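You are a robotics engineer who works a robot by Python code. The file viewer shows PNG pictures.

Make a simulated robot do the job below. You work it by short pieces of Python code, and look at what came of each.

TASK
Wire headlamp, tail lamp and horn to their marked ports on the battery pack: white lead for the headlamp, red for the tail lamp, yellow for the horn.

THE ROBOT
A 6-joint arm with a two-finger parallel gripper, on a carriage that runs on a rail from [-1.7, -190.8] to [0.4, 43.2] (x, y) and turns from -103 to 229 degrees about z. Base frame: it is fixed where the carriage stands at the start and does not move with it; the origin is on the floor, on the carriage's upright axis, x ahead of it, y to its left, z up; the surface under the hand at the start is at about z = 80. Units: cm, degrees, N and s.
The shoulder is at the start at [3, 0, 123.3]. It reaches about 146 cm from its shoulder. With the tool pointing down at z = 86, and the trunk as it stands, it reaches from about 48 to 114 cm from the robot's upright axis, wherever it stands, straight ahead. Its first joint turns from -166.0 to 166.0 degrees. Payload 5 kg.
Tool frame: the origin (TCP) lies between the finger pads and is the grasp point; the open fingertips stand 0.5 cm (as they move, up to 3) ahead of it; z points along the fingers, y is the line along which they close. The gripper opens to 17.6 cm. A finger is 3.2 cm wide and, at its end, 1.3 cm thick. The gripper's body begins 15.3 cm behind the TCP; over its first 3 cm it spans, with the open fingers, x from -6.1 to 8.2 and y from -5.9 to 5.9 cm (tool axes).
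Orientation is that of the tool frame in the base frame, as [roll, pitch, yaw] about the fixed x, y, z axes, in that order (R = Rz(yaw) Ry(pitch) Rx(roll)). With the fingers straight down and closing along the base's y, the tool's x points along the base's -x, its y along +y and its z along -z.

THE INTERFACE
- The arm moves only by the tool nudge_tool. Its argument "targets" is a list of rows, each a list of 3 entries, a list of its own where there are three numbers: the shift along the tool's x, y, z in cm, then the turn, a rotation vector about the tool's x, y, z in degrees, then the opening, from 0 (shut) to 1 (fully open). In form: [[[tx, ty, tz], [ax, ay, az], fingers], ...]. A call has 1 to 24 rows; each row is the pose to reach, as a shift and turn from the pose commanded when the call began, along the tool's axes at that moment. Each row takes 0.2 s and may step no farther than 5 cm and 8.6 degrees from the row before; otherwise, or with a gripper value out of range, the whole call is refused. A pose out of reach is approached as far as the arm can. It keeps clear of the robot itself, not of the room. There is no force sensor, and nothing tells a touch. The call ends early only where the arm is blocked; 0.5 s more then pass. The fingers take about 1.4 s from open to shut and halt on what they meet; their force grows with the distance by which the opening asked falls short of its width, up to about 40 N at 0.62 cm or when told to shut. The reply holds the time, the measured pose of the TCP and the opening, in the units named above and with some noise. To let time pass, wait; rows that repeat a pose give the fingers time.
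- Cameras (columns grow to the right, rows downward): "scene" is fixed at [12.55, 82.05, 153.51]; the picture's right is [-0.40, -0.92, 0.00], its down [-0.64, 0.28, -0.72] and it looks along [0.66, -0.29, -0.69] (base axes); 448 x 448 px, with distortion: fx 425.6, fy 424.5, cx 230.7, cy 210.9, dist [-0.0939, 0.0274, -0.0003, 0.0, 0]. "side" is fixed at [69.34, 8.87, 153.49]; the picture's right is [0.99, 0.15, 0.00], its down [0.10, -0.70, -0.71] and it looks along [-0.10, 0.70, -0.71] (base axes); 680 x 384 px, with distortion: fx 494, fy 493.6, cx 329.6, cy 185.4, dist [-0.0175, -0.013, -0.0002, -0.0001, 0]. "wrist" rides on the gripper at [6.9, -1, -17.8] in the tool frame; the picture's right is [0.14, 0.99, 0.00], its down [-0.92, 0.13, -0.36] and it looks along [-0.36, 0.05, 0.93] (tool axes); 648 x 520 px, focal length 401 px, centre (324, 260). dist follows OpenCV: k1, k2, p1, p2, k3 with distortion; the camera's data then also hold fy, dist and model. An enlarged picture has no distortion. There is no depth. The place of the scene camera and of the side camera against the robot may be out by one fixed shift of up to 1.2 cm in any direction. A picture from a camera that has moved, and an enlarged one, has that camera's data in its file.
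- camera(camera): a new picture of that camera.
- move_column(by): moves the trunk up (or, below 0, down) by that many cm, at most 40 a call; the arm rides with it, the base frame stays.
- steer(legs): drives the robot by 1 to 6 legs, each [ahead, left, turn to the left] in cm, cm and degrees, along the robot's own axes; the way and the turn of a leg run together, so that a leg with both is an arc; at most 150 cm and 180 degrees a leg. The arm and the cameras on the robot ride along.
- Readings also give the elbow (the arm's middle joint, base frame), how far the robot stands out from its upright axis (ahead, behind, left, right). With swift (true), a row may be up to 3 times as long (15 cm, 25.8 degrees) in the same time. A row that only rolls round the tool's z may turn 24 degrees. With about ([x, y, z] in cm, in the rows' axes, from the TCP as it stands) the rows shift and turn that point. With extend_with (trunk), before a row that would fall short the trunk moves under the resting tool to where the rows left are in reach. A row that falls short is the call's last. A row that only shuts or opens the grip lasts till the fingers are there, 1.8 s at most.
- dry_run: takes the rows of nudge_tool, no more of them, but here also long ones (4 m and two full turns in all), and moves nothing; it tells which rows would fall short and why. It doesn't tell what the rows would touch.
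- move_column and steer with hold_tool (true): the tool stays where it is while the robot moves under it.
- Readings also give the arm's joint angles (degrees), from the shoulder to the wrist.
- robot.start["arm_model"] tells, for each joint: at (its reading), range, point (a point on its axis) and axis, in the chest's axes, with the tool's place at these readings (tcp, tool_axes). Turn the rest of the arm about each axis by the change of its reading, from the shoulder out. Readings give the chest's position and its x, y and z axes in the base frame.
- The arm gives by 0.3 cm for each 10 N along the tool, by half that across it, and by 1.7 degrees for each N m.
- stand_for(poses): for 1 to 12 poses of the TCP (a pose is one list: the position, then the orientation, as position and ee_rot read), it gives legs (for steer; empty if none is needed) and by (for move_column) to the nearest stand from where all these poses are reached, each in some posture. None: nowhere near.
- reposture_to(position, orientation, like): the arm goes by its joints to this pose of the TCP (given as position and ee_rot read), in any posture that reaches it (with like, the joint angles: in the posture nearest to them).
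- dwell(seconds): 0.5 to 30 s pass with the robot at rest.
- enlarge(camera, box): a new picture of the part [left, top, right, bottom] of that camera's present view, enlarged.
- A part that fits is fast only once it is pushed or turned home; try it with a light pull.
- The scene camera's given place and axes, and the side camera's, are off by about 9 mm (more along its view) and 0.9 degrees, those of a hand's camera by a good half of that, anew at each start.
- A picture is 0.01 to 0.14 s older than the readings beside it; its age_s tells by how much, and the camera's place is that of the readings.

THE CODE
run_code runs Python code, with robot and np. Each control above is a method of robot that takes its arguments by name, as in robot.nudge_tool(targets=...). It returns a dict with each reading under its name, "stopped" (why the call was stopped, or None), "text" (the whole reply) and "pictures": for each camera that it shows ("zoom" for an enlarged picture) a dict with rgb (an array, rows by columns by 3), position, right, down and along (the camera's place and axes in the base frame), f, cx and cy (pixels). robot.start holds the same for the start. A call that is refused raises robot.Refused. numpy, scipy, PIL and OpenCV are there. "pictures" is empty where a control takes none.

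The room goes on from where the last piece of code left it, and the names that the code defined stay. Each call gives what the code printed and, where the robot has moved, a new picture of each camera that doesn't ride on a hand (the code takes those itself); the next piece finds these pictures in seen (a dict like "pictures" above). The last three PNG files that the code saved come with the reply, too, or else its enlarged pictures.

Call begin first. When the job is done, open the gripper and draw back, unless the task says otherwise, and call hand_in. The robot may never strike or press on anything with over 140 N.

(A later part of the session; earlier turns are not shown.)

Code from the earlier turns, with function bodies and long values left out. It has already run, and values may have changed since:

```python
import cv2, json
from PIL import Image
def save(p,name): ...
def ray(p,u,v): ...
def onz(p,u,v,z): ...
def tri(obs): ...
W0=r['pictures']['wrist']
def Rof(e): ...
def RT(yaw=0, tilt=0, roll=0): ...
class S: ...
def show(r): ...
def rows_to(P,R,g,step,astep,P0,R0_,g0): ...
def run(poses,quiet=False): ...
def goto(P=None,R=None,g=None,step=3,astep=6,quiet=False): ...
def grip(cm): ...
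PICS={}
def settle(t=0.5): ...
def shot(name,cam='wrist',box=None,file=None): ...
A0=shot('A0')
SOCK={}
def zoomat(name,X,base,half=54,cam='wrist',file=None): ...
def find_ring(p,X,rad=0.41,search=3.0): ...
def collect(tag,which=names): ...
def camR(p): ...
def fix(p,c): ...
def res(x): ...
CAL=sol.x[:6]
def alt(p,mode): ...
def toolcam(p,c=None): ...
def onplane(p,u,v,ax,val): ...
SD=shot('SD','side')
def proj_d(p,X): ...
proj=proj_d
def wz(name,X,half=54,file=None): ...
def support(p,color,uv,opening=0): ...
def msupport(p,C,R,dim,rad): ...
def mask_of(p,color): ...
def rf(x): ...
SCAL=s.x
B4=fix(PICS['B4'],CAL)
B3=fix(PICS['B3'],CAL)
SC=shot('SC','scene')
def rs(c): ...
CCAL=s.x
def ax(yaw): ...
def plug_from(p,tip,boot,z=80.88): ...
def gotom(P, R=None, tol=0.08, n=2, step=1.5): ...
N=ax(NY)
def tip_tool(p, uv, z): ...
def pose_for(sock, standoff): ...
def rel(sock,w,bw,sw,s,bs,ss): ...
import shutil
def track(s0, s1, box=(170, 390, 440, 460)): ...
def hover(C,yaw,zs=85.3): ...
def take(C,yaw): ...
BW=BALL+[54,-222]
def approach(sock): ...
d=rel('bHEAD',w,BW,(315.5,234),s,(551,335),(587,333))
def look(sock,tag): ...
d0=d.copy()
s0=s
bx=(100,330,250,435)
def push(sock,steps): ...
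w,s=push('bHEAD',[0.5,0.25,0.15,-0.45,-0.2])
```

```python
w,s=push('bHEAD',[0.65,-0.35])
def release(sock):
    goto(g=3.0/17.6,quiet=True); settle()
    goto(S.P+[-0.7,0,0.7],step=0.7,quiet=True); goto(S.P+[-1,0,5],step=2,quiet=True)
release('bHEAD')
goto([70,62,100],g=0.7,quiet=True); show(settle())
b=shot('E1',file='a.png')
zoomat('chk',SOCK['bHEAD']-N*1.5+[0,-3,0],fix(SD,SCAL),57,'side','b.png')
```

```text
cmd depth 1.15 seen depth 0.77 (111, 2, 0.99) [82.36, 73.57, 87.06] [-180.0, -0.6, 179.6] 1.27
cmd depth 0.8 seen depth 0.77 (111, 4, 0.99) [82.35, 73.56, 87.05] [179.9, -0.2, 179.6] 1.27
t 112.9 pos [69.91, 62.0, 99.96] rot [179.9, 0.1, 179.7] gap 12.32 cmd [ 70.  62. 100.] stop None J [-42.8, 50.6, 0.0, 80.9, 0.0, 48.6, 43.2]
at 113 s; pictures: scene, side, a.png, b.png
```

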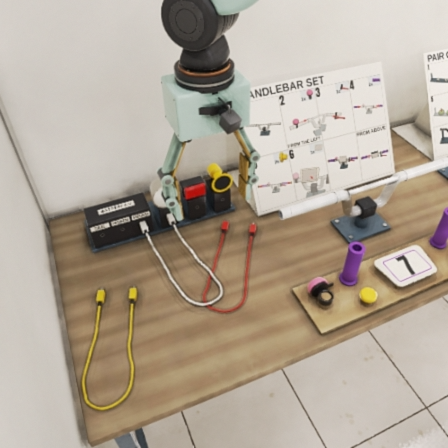

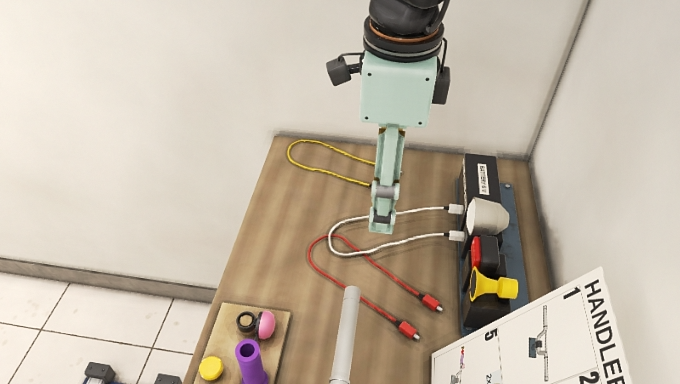

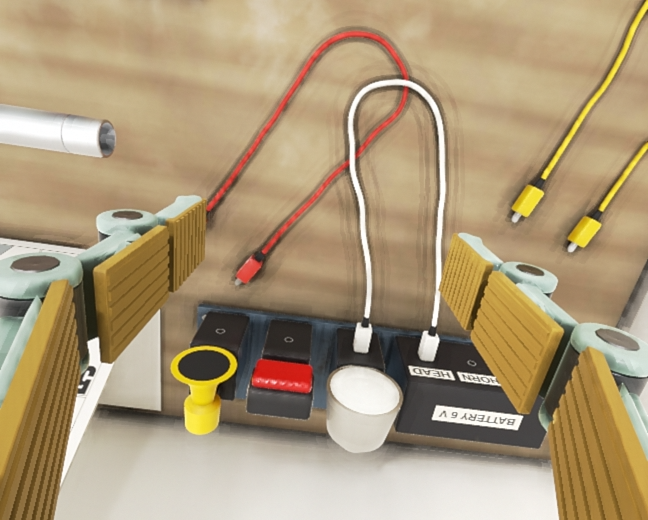

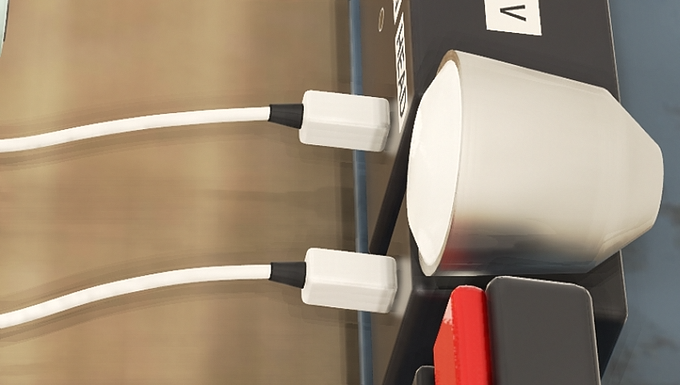

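```python
E1=fix(PICS['E1'],CAL)
red=[(262,254),(290,222),(320,190),(350,160),(380,128),(400,105),(406,85),(398,57),(380,39),(355,34),(330,41),(310,62),(290,95),(260,140),(235,175),(213,206)]
pts=np.array([onz(E1,*uv,80.5) for uv in red]); print(pts[:,:2]); print('len',np.linalg.norm(np.diff(pts,axis=0),axis=1).sum())
wh=[(355,180),(351,130),(357,97),(375,84),(395,82),(420,90),(436,115),(443,160)]
print(np.array([onz(E1,*uv,81) for uv in wh])[:,:2])
W0c=fix(W0,CAL)
print('tray',onz(W0c,310,125,81.5),onz(W0c,324,5,81.5),'bell',onz(W0c,270,92,84),'r1',onz(W0c,287,282,80.9))
print('bar end',tri([(W0c,266,246),(E1,108,138),(fix(A0,CAL),77,198),(B4,118,404)]))
SDc=fix(SD,SCAL);SCc=fix(SC,CCAL)
print('sign top corner',tri([(SDc,602,267),(SCc,234,91)]),'bottom',tri([(SDc,432,354),(SCc,258,216),(W0c,256,305)]))
print('white apex',tri([(E1,385,82),(SDc,329,240),]))
print('side wall', onz(B3,575,100,80.3),onz(B3,573,230,80.3),onz(fix(A0,CAL),620,80,80.3), onz(fix(A0,CAL),480,455,80.3))
```

```text
[[77.73 56.52]
 [74.11 58.9 ]
 [70.67 61.32]
 [67.6  63.64]
 [64.53 65.8 ]
 [62.45 67.14]
 [60.83 67.32]
 [58.85 66.22]
 [57.76 64.5 ]
 [57.69 62.43]
 [58.46 60.49]
 [60.21 59.07]
 [62.96 57.7 ]
 [67.   55.46]
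 [70.38 53.44]
 [73.56 51.56]]
len 46.290824912269535
[[69.23 64.33]
 [65.02 63.27]
 [62.34 63.34]
 [61.15 64.66]
 [60.77 66.28]
 [61.08 68.47]
 [62.82 70.26]
 [66.4  71.78]]
tray [56.78 50.66 81.5 ] [45.7  50.56 81.5 ] bell [54.18 46.46 84.  ] r1 [75.65 50.24 80.9 ]
bar end (array([66.93, 48.42, 92.65]), [0.005, 0.158, 0.157, 0.014])
sign top corner (array([ 94.59,  46.34, 106.84]), [0.054, 0.054]) bottom (array([79.69, 46.63, 80.55]), [0.034, 0.037, 0.068])
white apex (array([60.91, 65.4 , 81.47]), [0.004, 0.004])
side wall [73.74 94.19 80.3 ] [85.58 94.22 80.3 ] [51.05 95.19 80.3 ] [100.5   95.48  80.3 ]
at 113 s; pictures: none, as the robot has not moved
```

```python
goto([62,63,100],g=2.0/17.6,quiet=True)
goto([57.7,62.8,96],RT(88),quiet=True)
goto([57.6,62.8,86],step=2,quiet=True); show(settle())
b=shot('F0',file='a.png')
p=shot('F1','wrist',[240,150,420,294],'b.png')
q=fix(p,CAL)
```

```text
t 119.7 pos [57.77, 62.66, 86.05] rot [-179.9, 0.2, -92.1] gap 1.95 cmd [57.6 62.8 86. ] stop None J [-48.8, 54.2, 0.0, 95.2, 0.1, 30.4, -39.1]
at 120 s; pictures: scene, side, a.png, b.png
```

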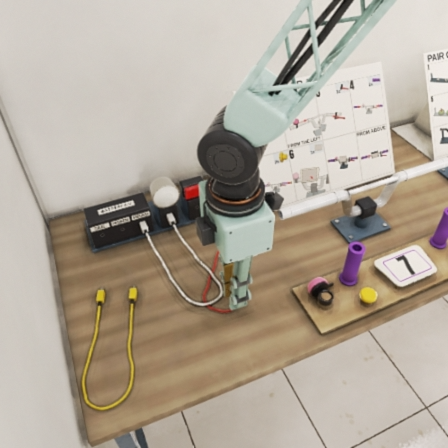

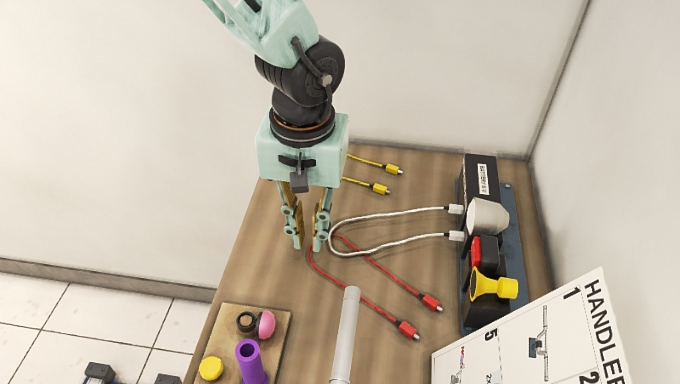

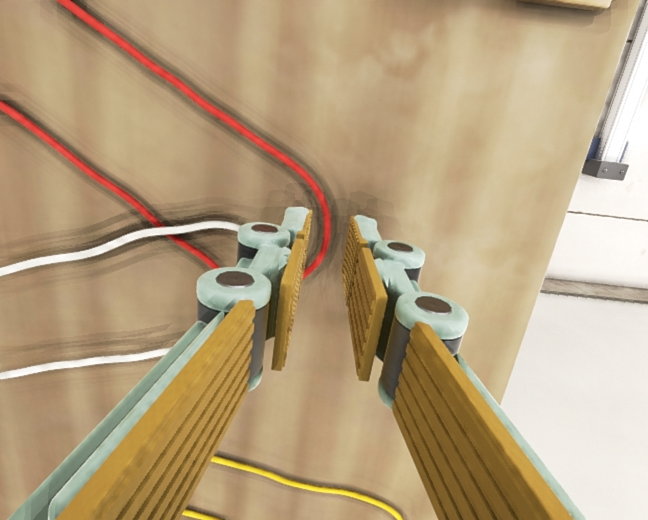

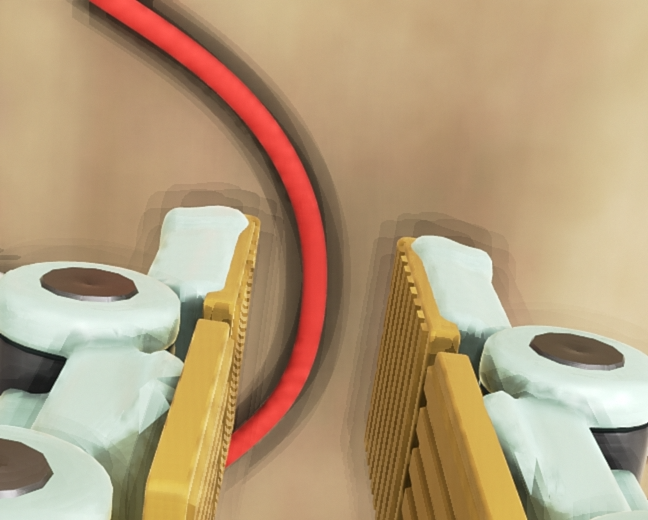

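```python
print([onz(q,*uv,80.5) for uv in [(300,200),(314,280),(300,365),(265,420)]])
goto([57.62,62.9,83.5],step=1,quiet=True); show(settle())
goto([57.62,62.9,82.97],step=0.3,quiet=True); show(settle())
shot('F2','wrist',[260,190,410,310],'a.png')
grip(0); settle()
goto(S.P+[0,0,0.5],quiet=True); show(settle())
shot('F3','wrist',[260,170,410,290],'b.png')
```

```text
[array([58.11, 61.69, 80.5 ]), array([57.74, 63.02, 80.5 ]), array([57.81, 64.54, 80.5 ]), array([58.31, 65.61, 80.5 ])]
t 121.1 pos [57.68, 62.76, 83.53] rot [-180.0, 0.1, -92.1] gap 1.95 cmd [57.62 62.9  83.5 ] stop None J [-48.9, 56.1, 0.0, 94.9, 0.1, 28.9, -39.1]
t 122.4 pos [57.7, 62.83, 83.06] rot [-180.0, 0.1, -92.1] gap 1.95 cmd [57.62 62.9  82.97] stop None J [-48.9, 56.5, 0.0, 94.8, 0.1, 28.6, -39.0]
t 123.1 pos [57.7, 62.83, 83.06] rot [-180.0, 0.1, -92.1] gap 0.0 cmd [57.62 62.9  82.97] stop None J [-48.9, 56.5, 0.0, 94.8, 0.1, 28.6, -39.0]
t 124.8 pos [57.68, 62.75, 83.58] rot [-180.0, 0.1, -92.1] gap 0.0 cmd [57.62 62.9  83.47] stop None J [-48.9, 56.1, 0.0, 94.9, 0.1, 28.9, -39.0]
at 125 s; pictures: scene, side, a.png, b.png
```

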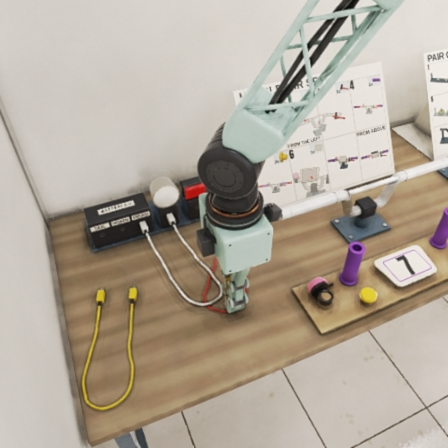

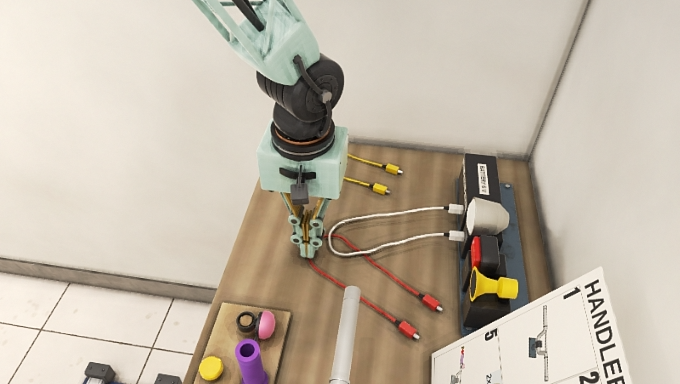

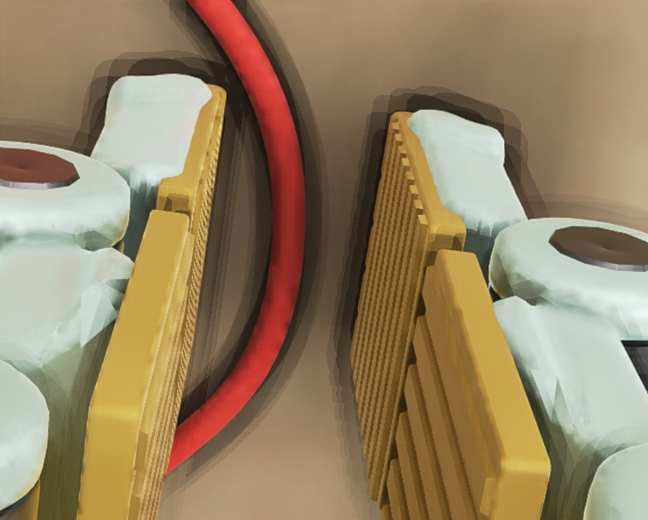

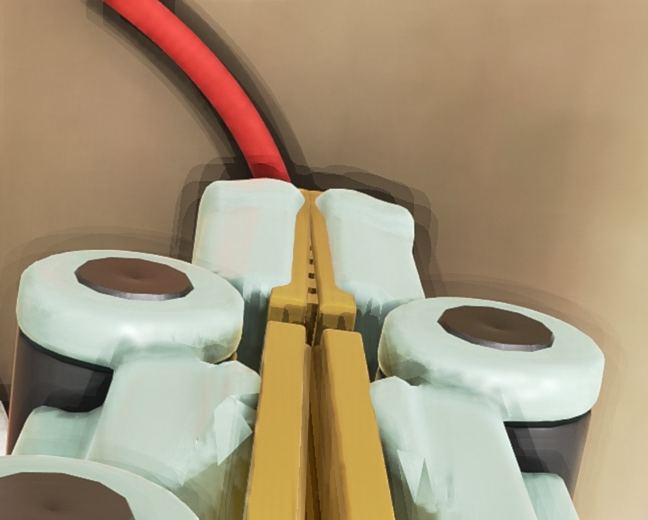

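```python
grip(1.9); settle()
goto([57.62,62.9,82.68],step=0.25,quiet=True); show(settle())
shot('F2b','wrist',[260,190,410,310],'a.png')
grip(0); settle()
goto(S.P+[0,0,0.6],quiet=True); show(settle())
shot('F3','wrist',[260,170,410,290],'b.png')
```

```text
t 125.5 pos [57.68, 62.75, 83.58] rot [-180.0, 0.1, -92.1] gap 1.89 cmd [57.62 62.9  83.47] stop None J [-48.9, 56.1, 0.0, 94.9, 0.1, 28.9, -39.0]
t 127.7 pos [57.81, 62.9, 82.78] rot [-180.0, 0.1, -92.1] gap 1.89 cmd [57.62 62.9  82.68] stop None J [-49.0, 56.7, 0.0, 94.6, 0.1, 28.6, -38.9]
t 128.7 pos [57.81, 62.89, 82.73] rot [-180.0, 0.0, -92.1] gap 0.25 cmd [57.62 62.9  82.68] stop None J [-49.0, 56.7, 0.0, 94.5, 0.0, 28.7, -38.9]
t 130.4 pos [57.67, 62.9, 83.4] rot [-180.0, 0.0, -92.1] gap 0.25 cmd [57.62 62.9  83.28] stop None J [-49.0, 56.3, 0.0, 94.6, 0.0, 29.0, -38.9]
at 130 s; pictures: scene, side, a.png, b.png
```

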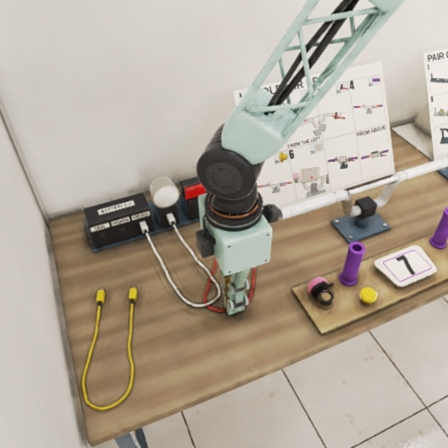

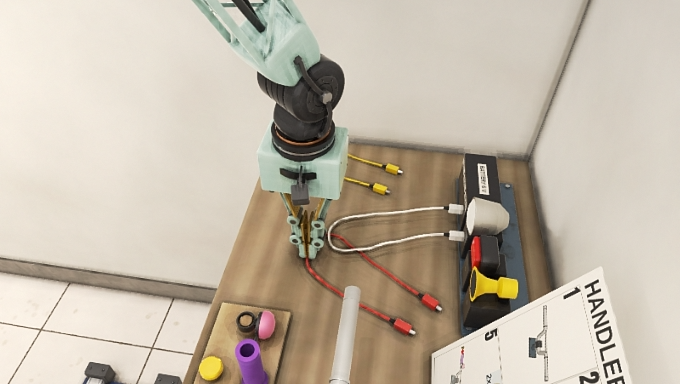

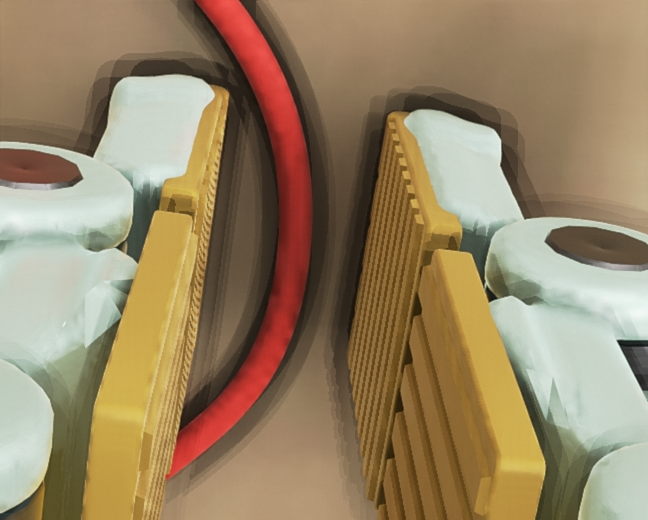

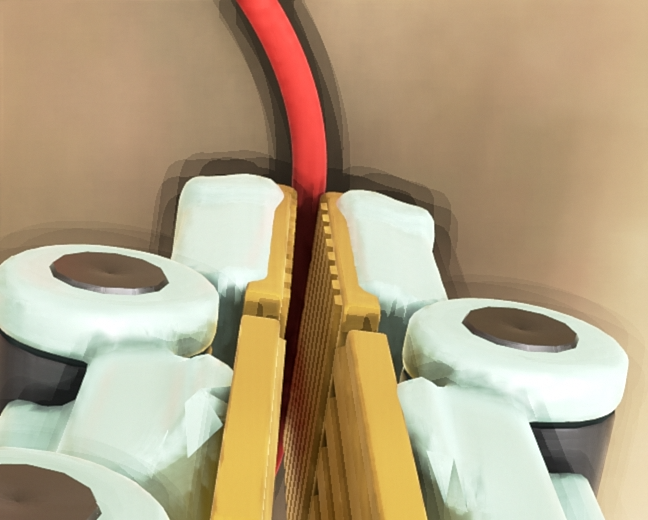

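```python
goto([54.5,56.8,83.4],RT(95),step=0.8,quiet=True); show(settle())
shot('F4',file='a.png')
shot('F4s','side',[270,190,470,350],'b.png')
```

```text
t 133.0 pos [54.59, 56.75, 83.59] rot [-179.8, 0.1, -84.9] gap 0.25 cmd [54.5 56.8 83.4] stop None J [-47.8, 53.1, 0.0, 104.7, -0.2, 22.0, -47.0]
at 133 s; pictures: scene, side, a.png, b.png
```

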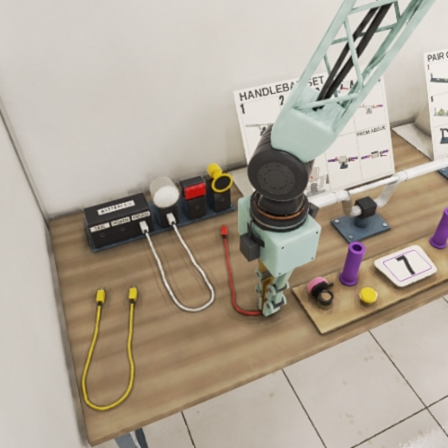

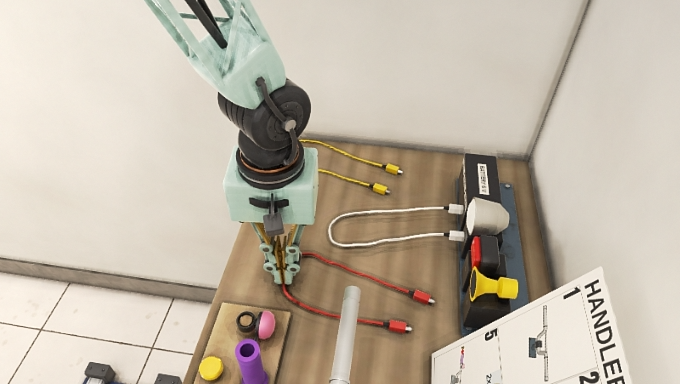

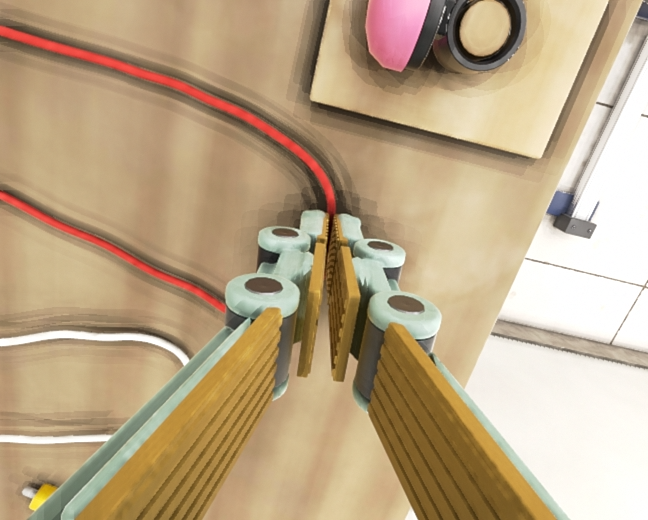

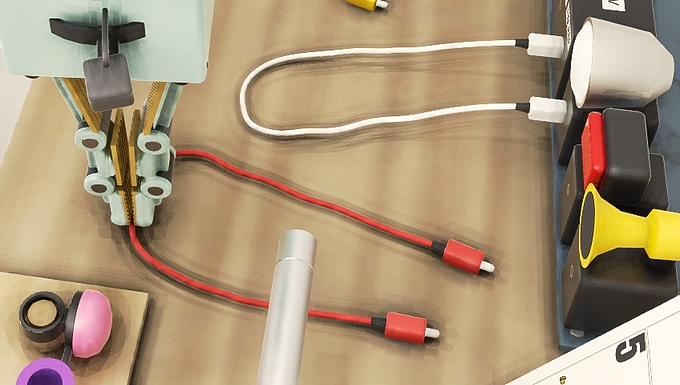

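```python
goto([54.5,56.8,82.9],step=0.3,quiet=True)
goto(g=2.4/17.6,quiet=True); settle()
goto([54.5,56.8,90],step=2,quiet=True); goto([58,60,99],quiet=True)
goto([73,59,99],RT(-10),g=0.45,quiet=True); goto([75,58,93],quiet=True); show(settle())
b=shot('G0',file='a.png')
wz('r2',[77.8,56.5,80.9],file='b.png');
```

```text
t 143.2 pos [74.98, 57.97, 93.2] rot [179.8, 0.2, 169.9] gap 7.96 cmd [75. 58. 93.] stop None J [-38.8, 55.3, 0.0, 79.6, 0.0, 44.9, 48.8]
at 143 s; pictures: scene, side, a.png, b.png
```

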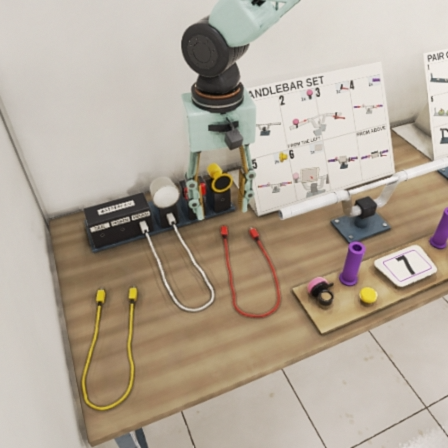

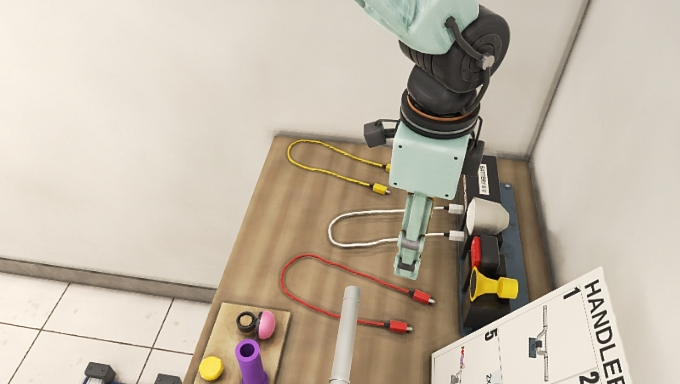

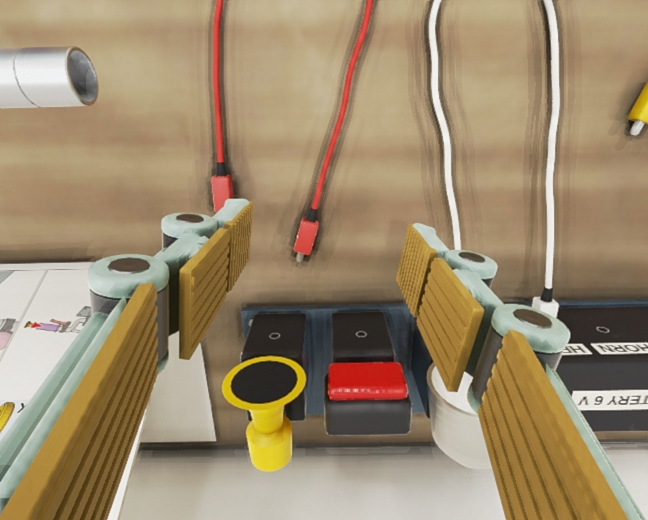

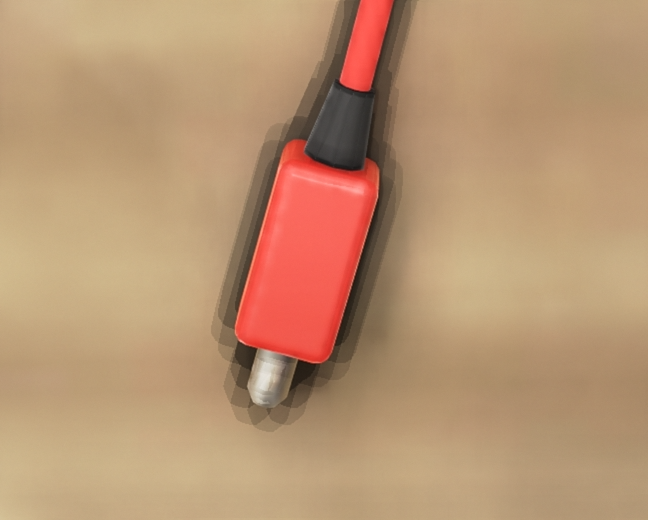

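```python
C,yaw=plug_from(PICS['r2'],(264,407),(357,86))
goto([74,60,99],RT(0),g=3.2/17.6,quiet=True)
r=robot.steer(legs=[[0,22,0]],hold_tool=True); print(r['text'])
r=settle(); print(r['position'],r['ee_rot'],S.P)
```

```text
tip [79.86 55.58 80.88] len 4.56 yaw -18.1 centre [77.73 56.28 80.88]  rel tool [-2.96 -1.23 12.33]
t: 149.1
position: [74.07, 59.64, 99.16]
ee_rot: [179.9, 0.0, 179.8]
finger_gap: 3.2
joint angles: [-28.2, 43.9, 0.0, 98.8, 0.1, 37.3, 28.2]
elbow: [45.95, 44.56, 166.96]
trunk travel left (down, up): [-20.0, 15.0]
robot x, y, heading: [0.41, 21.71, 0.1]
stands out: [81.0, 24.7, 44.6, 235.6]
chest position: [0.31, 21.76, 123.38]
chest axes: [[1.0, -0.0016, -0.0001], [0.0016, 1.0, 0.0001], [0.0001, -0.0001, 1.0]]
[74.06, 59.68, 99.16] [179.9, 0.0, 179.8] [74. 60. 99.]
at 150 s; pictures: scene, side
```

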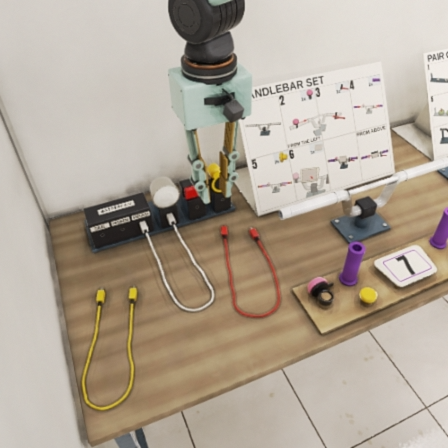

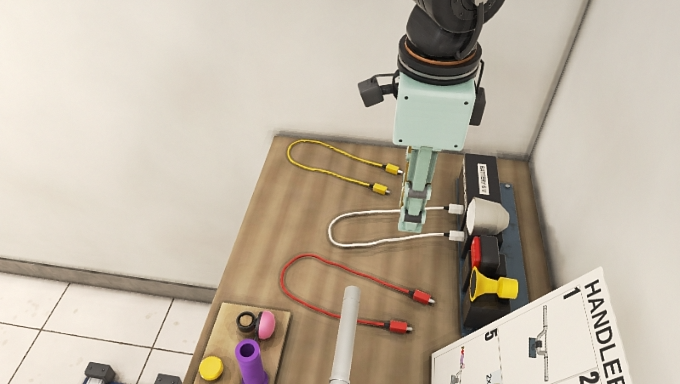

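```python
S.P=np.array(r['position'])+[-0.05,0.05,-0.1]; S.R=Rof(r['ee_rot'])
goto([75,60,93],RT(0),g=0.6,quiet=True); show(settle())
b=fix(shot('G1'),CAL)
for n in ('horn','tail'):
    p=fix(zoomat('G1'+n,SOCK[n],b),CAL); c=find_ring(p,SOCK[n]); print(n,None if c is None else (c-proj(p,SOCK[n]))/p['f']*np.linalg.norm(SOCK[n]-p['position']))
hover(C,yaw)
```

```text
t 151.4 pos [75.11, 59.96, 93.05] rot [180.0, 0.0, 179.8] gap 10.6 cmd [75. 60. 93.] stop None J [-28.0, 48.4, 0.0, 98.0, 0.0, 33.5, 28.1]
horn [-0.09  0.11]
tail [-0.07  0.13]
t 154.9 pos [76.95, 56.59, 85.25] rot [179.7, -0.1, 161.8] gap 3.14 cmd [76.61 56.64 85.2 ] stop None J [-25.2, 54.1, 0.0, 97.7, 0.5, 28.2, 42.8]
at 155 s; pictures: scene, side, a.png
```

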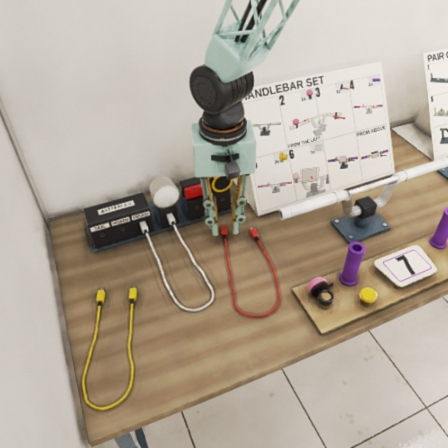

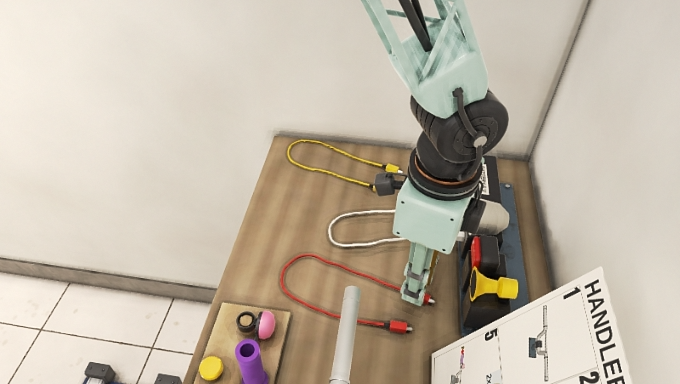

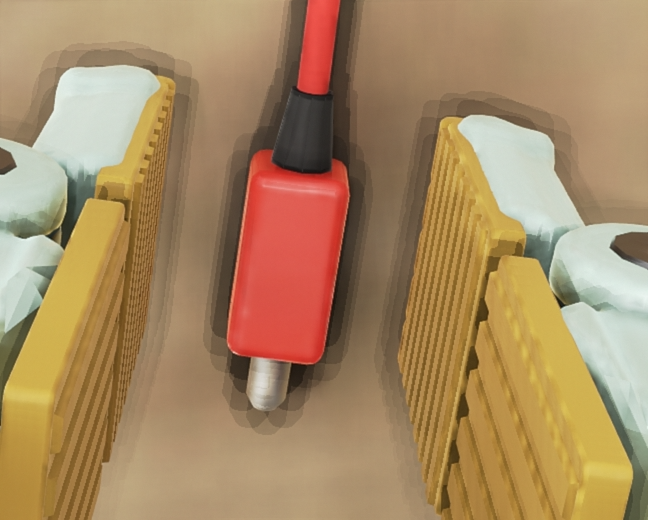

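```python
def take2(tip,boot,zg=83.0):
    p=PICS['g0']; q=toolcam(p); h=p['tcp'][2]-80.88
    T=onplane(q,*tip,2,h); B=onplane(q,*boot,2,h); d=(T-B)/np.linalg.norm(T-B); Ct=T-2.25*d
    R=Rof(p['rot']); dw=R@d; yaw=np.degrees(np.arctan2(dw[1],dw[0]))
    sh=R@(Ct-1.1*d); sh[2]=0
    print('len',np.linalg.norm(T-B).round(2),'centre in tool',Ct,'yaw',yaw.round(1),'shift',sh)
    P=S.P+sh; P[2]=zg-0.05
    goto(P,RT(yaw),step=0.7,quiet=True); show(settle())
    shot('g2','wrist',[275,225,383,312],'a.png')
    goto(g=0,quiet=True); settle()
    shot('g3','wrist',[275,225,383,312],'b.png')
    goto(S.P+[0,0,3.9],step=1,quiet=True); show(settle())
    shot('g4','wrist',[275,225,383,312],'c.png')
take2((264,411),(314,91))
```

```text
len 4.59 centre in tool [-1.14  0.09  4.37] yaw -18.2 shift [0.07 0.1  0.  ]
t 156.6 pos [76.92, 56.66, 82.9] rot [179.8, -0.1, 161.8] gap 3.14 cmd [76.68 56.74 82.95] stop None J [-25.4, 55.8, 0.0, 97.3, 0.3, 26.9, 43.1]
t 159.9 pos [76.8, 56.57, 86.79] rot [179.9, -0.1, 161.8] gap 1.29 cmd [76.68 56.74 86.85] stop None J [-25.4, 52.9, 0.0, 97.7, 0.1, 29.4, 43.4]
at 160 s; pictures: scene, side, a.png, b.png, c.png
```

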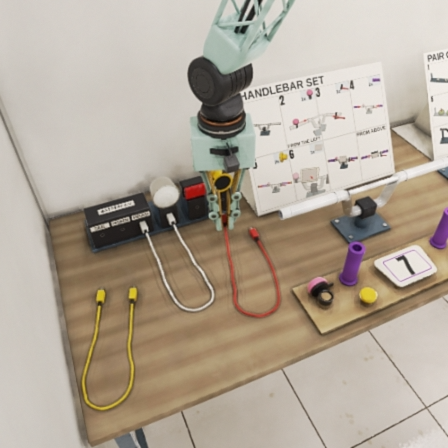

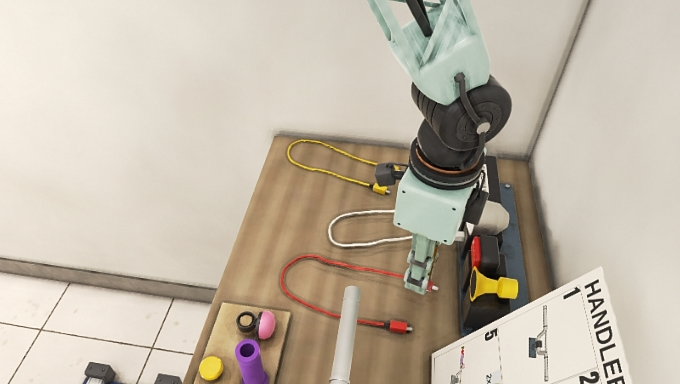

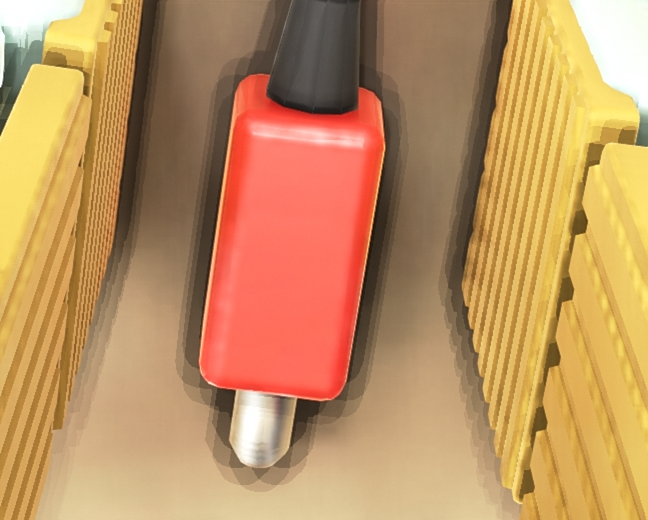

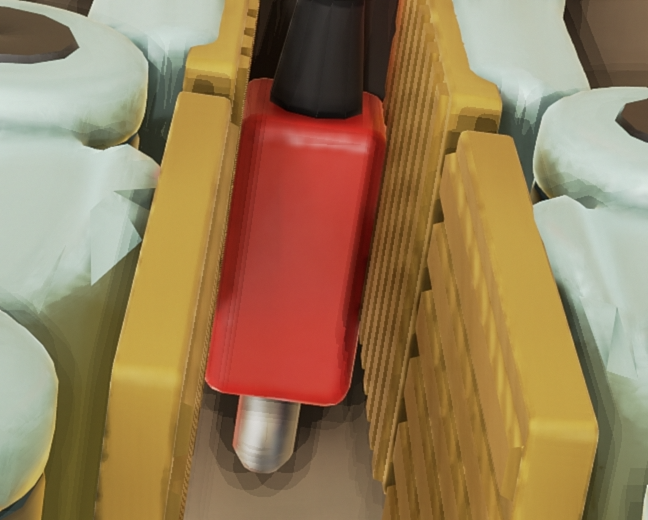

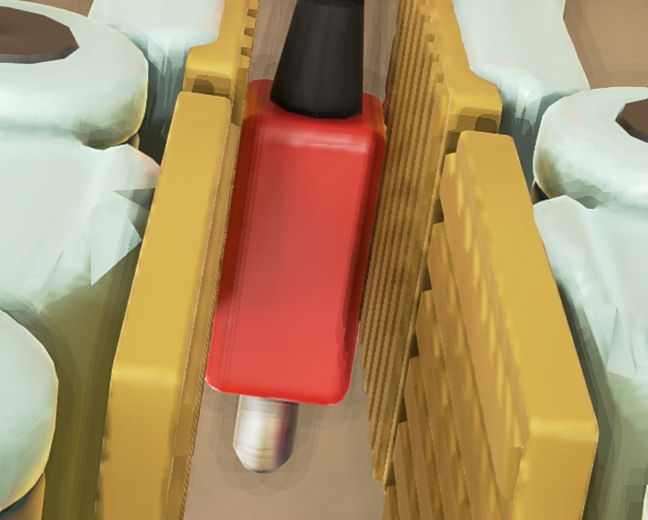

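```python
BALL=np.array([263,442]); TB=tip_tool(PICS['g4'],BALL,2.07); print(TB); BW=BALL+[54,-222]
goto([74,58,99],RT(0),step=2,quiet=True)
goto([73,70,100],RT(10),step=2,quiet=True); settle()
shot('m1','side',[260,150,500,350],'a.png')
goto([76,81,97],RT(10),step=2,quiet=True); show(settle())
shot('m2','side',[260,150,500,350],'b.png')
```

```text
[-3.18 -0.04  2.07]
t 166.5 pos [75.94, 80.86, 96.87] rot [-179.8, 0.0, -169.8] gap 1.29 cmd [76. 81. 97.] stop None J [-39.2, 54.2, 0.0, 76.7, -0.2, 49.2, 29.2]
at 166 s; pictures: scene, side, a.png, b.png
```

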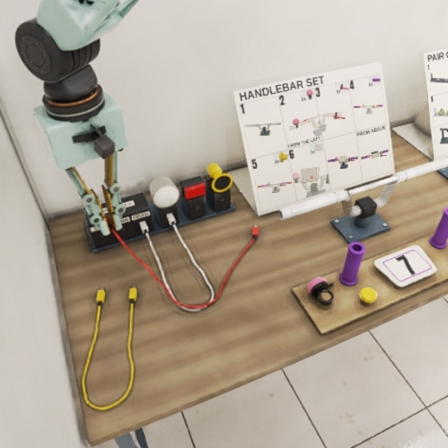

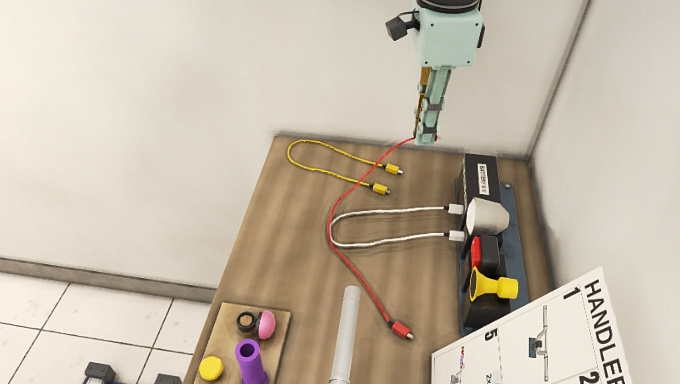

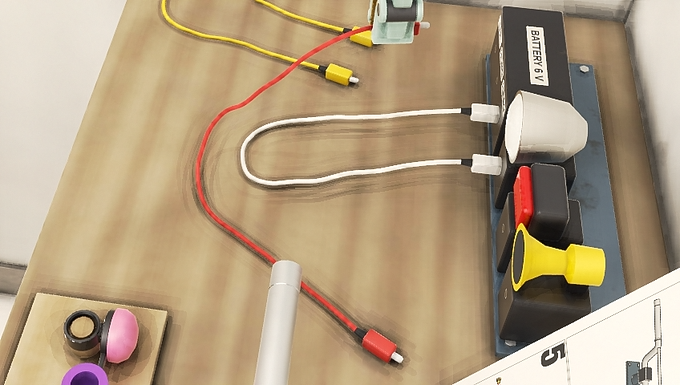

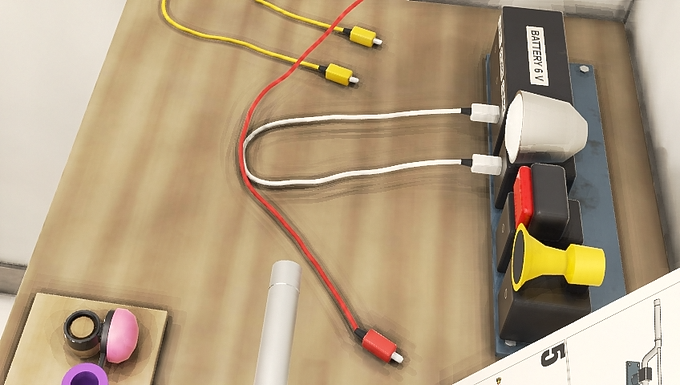

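```python
goto([82,83,99],RT(5),step=1.5,quiet=True); settle()
shot('m3','side',[260,150,500,350],'c.png')
goto([80,82.8,93],RT(0),step=1.5,quiet=True)
approach('bTAIL')
w,s=look('bTAIL','h1')
```

```text
t 172.7 pos [80.77, 82.81, 86.67] rot [179.8, 0.1, 179.9] gap 1.29 cmd [80.71 82.86 86.73] stop None J [-38.3, 64.1, 0.0, 67.2, 0.1, 48.6, 38.2]
at 173 s; pictures: scene, side, c.png, a.png, b.png
```

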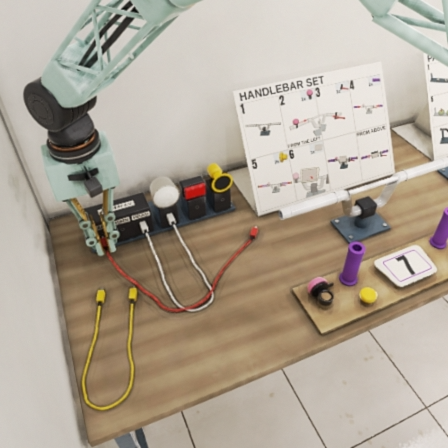

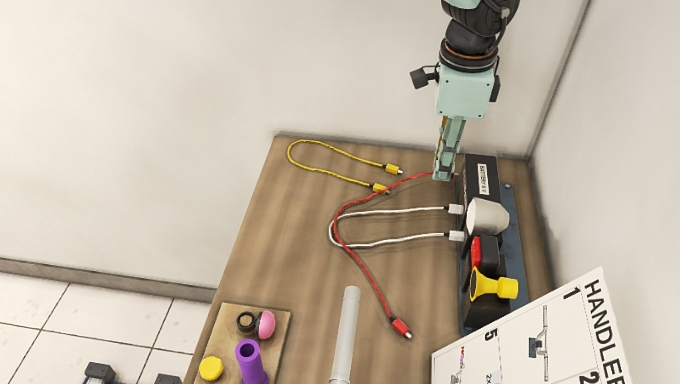

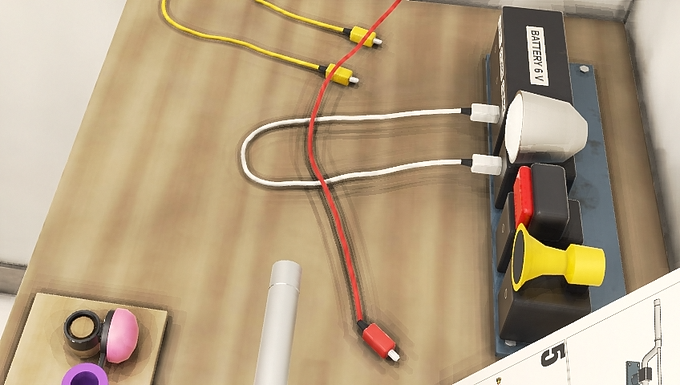

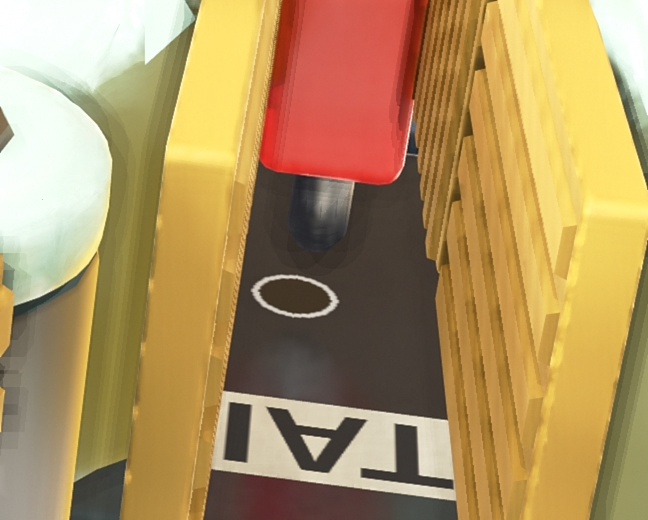

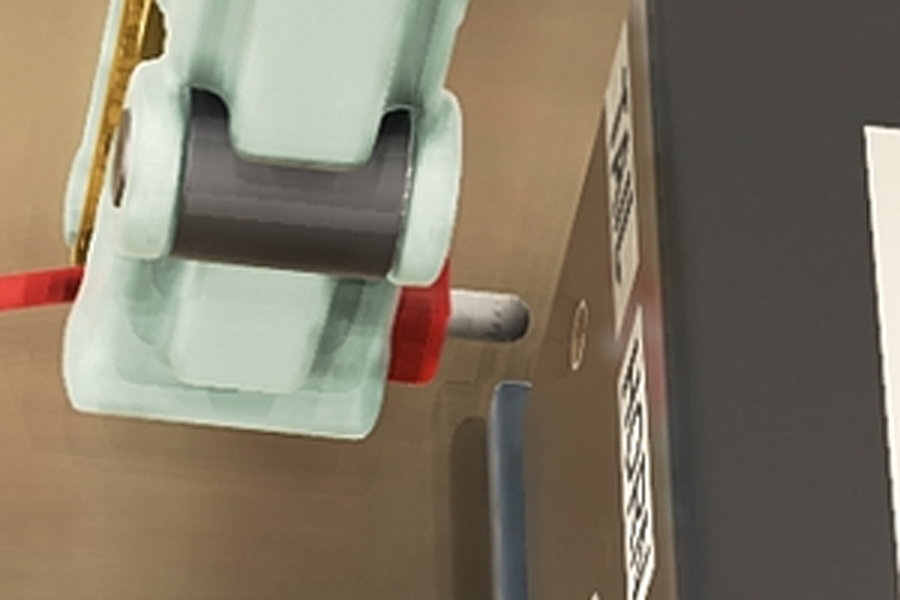

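```python
d=rel('bTAIL',w,BW,(295,296),s,(505,318),(580,335))
goto(S.P+[-d[0]-0.4,-d[1],-d[2]*0.5],quiet=True); show(settle())
w,s=look('bTAIL','h2')
```

```text
ball - socket [-0.82  0.09  0.06] res [-0.02 -0.14  0.16 -0.07]
t 173.9 pos [81.3, 82.73, 86.66] rot [179.9, 0.1, 179.9] gap 1.29 cmd [81.13 82.77 86.7 ] stop None J [-38.1, 64.3, 0.0, 66.6, 0.1, 49.0, 38.0]
at 174 s; pictures: scene, side, a.png, b.png
```

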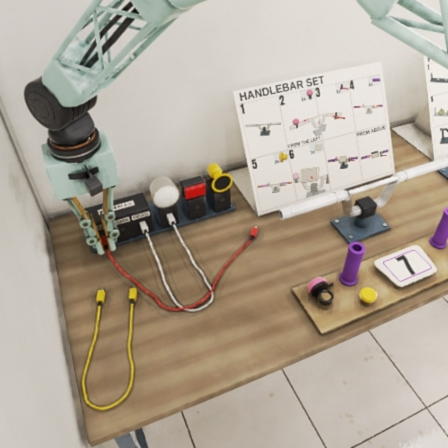

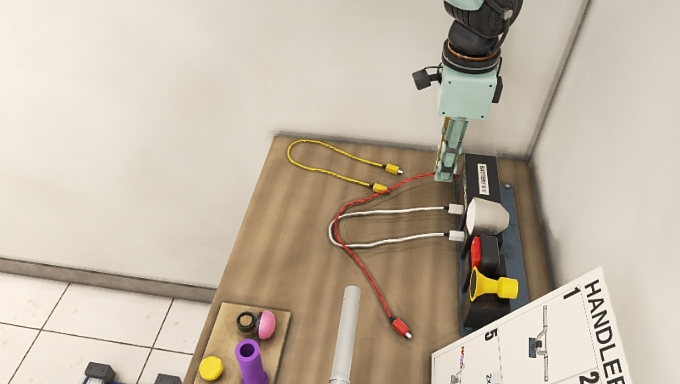

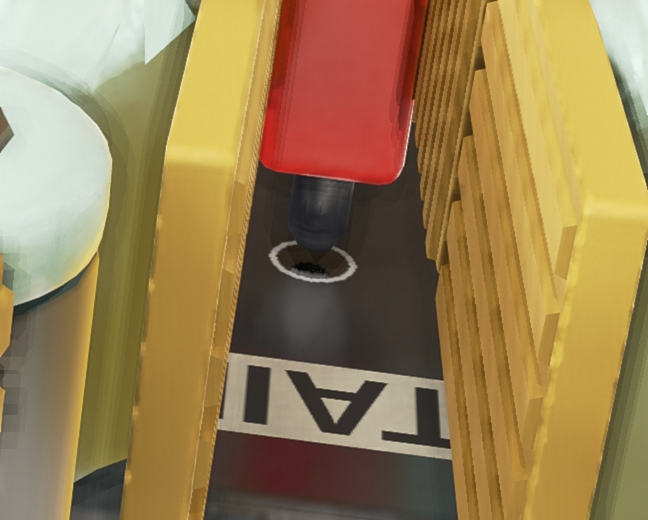

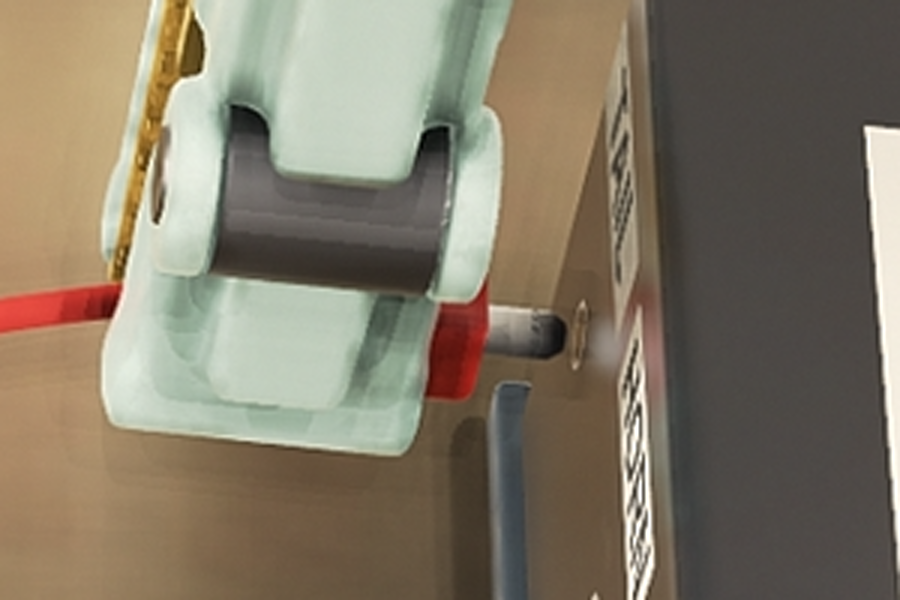

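```python
d=rel('bTAIL',w,BW,(313,261),s,(544,334),(580,335))
d0=d.copy(); s0=s; bx=(110,340,250,440)
goto(S.P+[0,-d[1],-d[2]*0.8],quiet=True)
w,s=push('bTAIL',[0.6])
shutil.copy('a.png','c.png')
```

```text
ball - socket [-0.39 -0.02 -0.03] res [ 0.02  0.23 -0.26  0.11]
cmd depth 0.21 seen depth -0.02 (34, 0, 0.97) [81.64, 82.76, 86.56] [179.8, 0.0, 179.9] 1.29
at 176 s; pictures: scene, side, a.png, b.png, c.png
```

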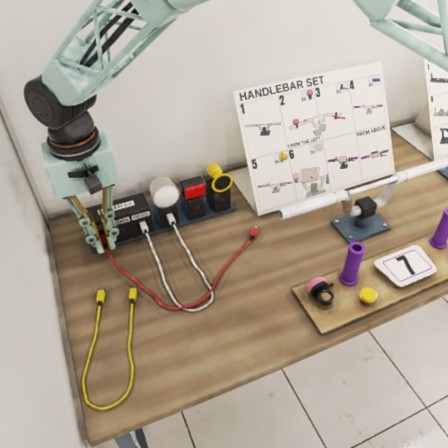

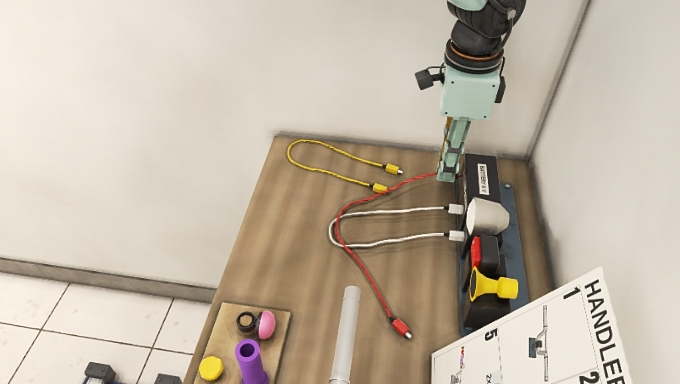

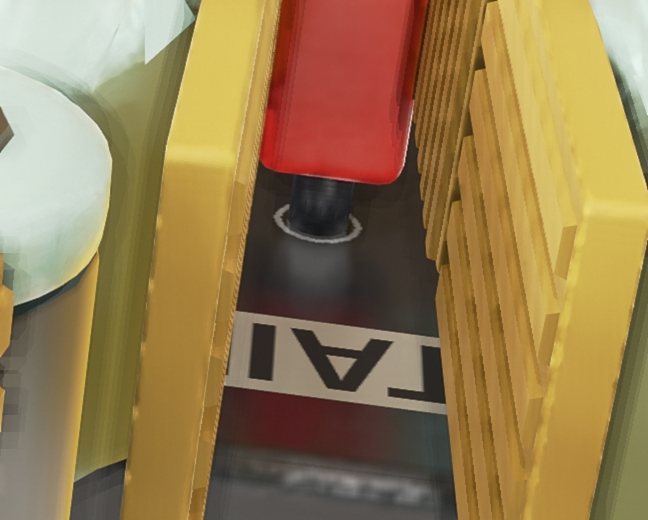

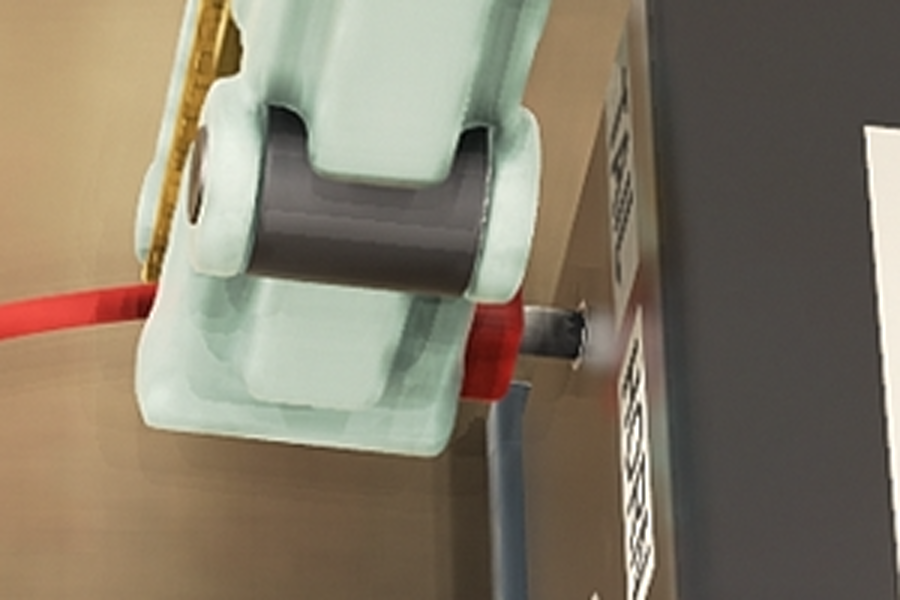

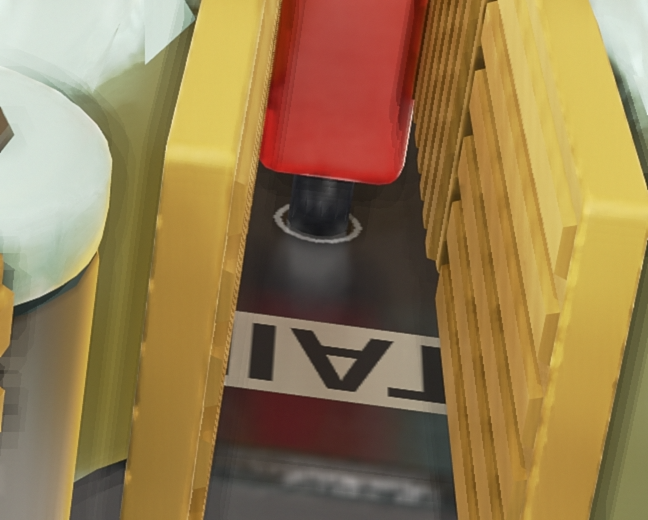

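```python
w,s=push('bTAIL',[0.3,0.3,0.25,0.15])
```

```text
cmd depth 0.51 seen depth 0.2 (54, 0, 0.98) [81.86, 82.73, 86.67] [-180.0, -0.4, 179.8] 1.29
cmd depth 0.81 seen depth 0.35 (68, 2, 0.97) [82.02, 82.76, 86.66] [179.9, -0.4, 179.9] 1.29
cmd depth 1.06 seen depth 0.72 (102, 6, 0.96) [82.33, 82.69, 86.65] [180.0, -0.3, 179.9] 1.29
cmd depth 1.21 seen depth 0.74 (104, 7, 0.96) [82.33, 82.68, 86.65] [179.8, -0.4, 179.9] 1.29
at 180 s; pictures: scene, side, a.png, b.png
```

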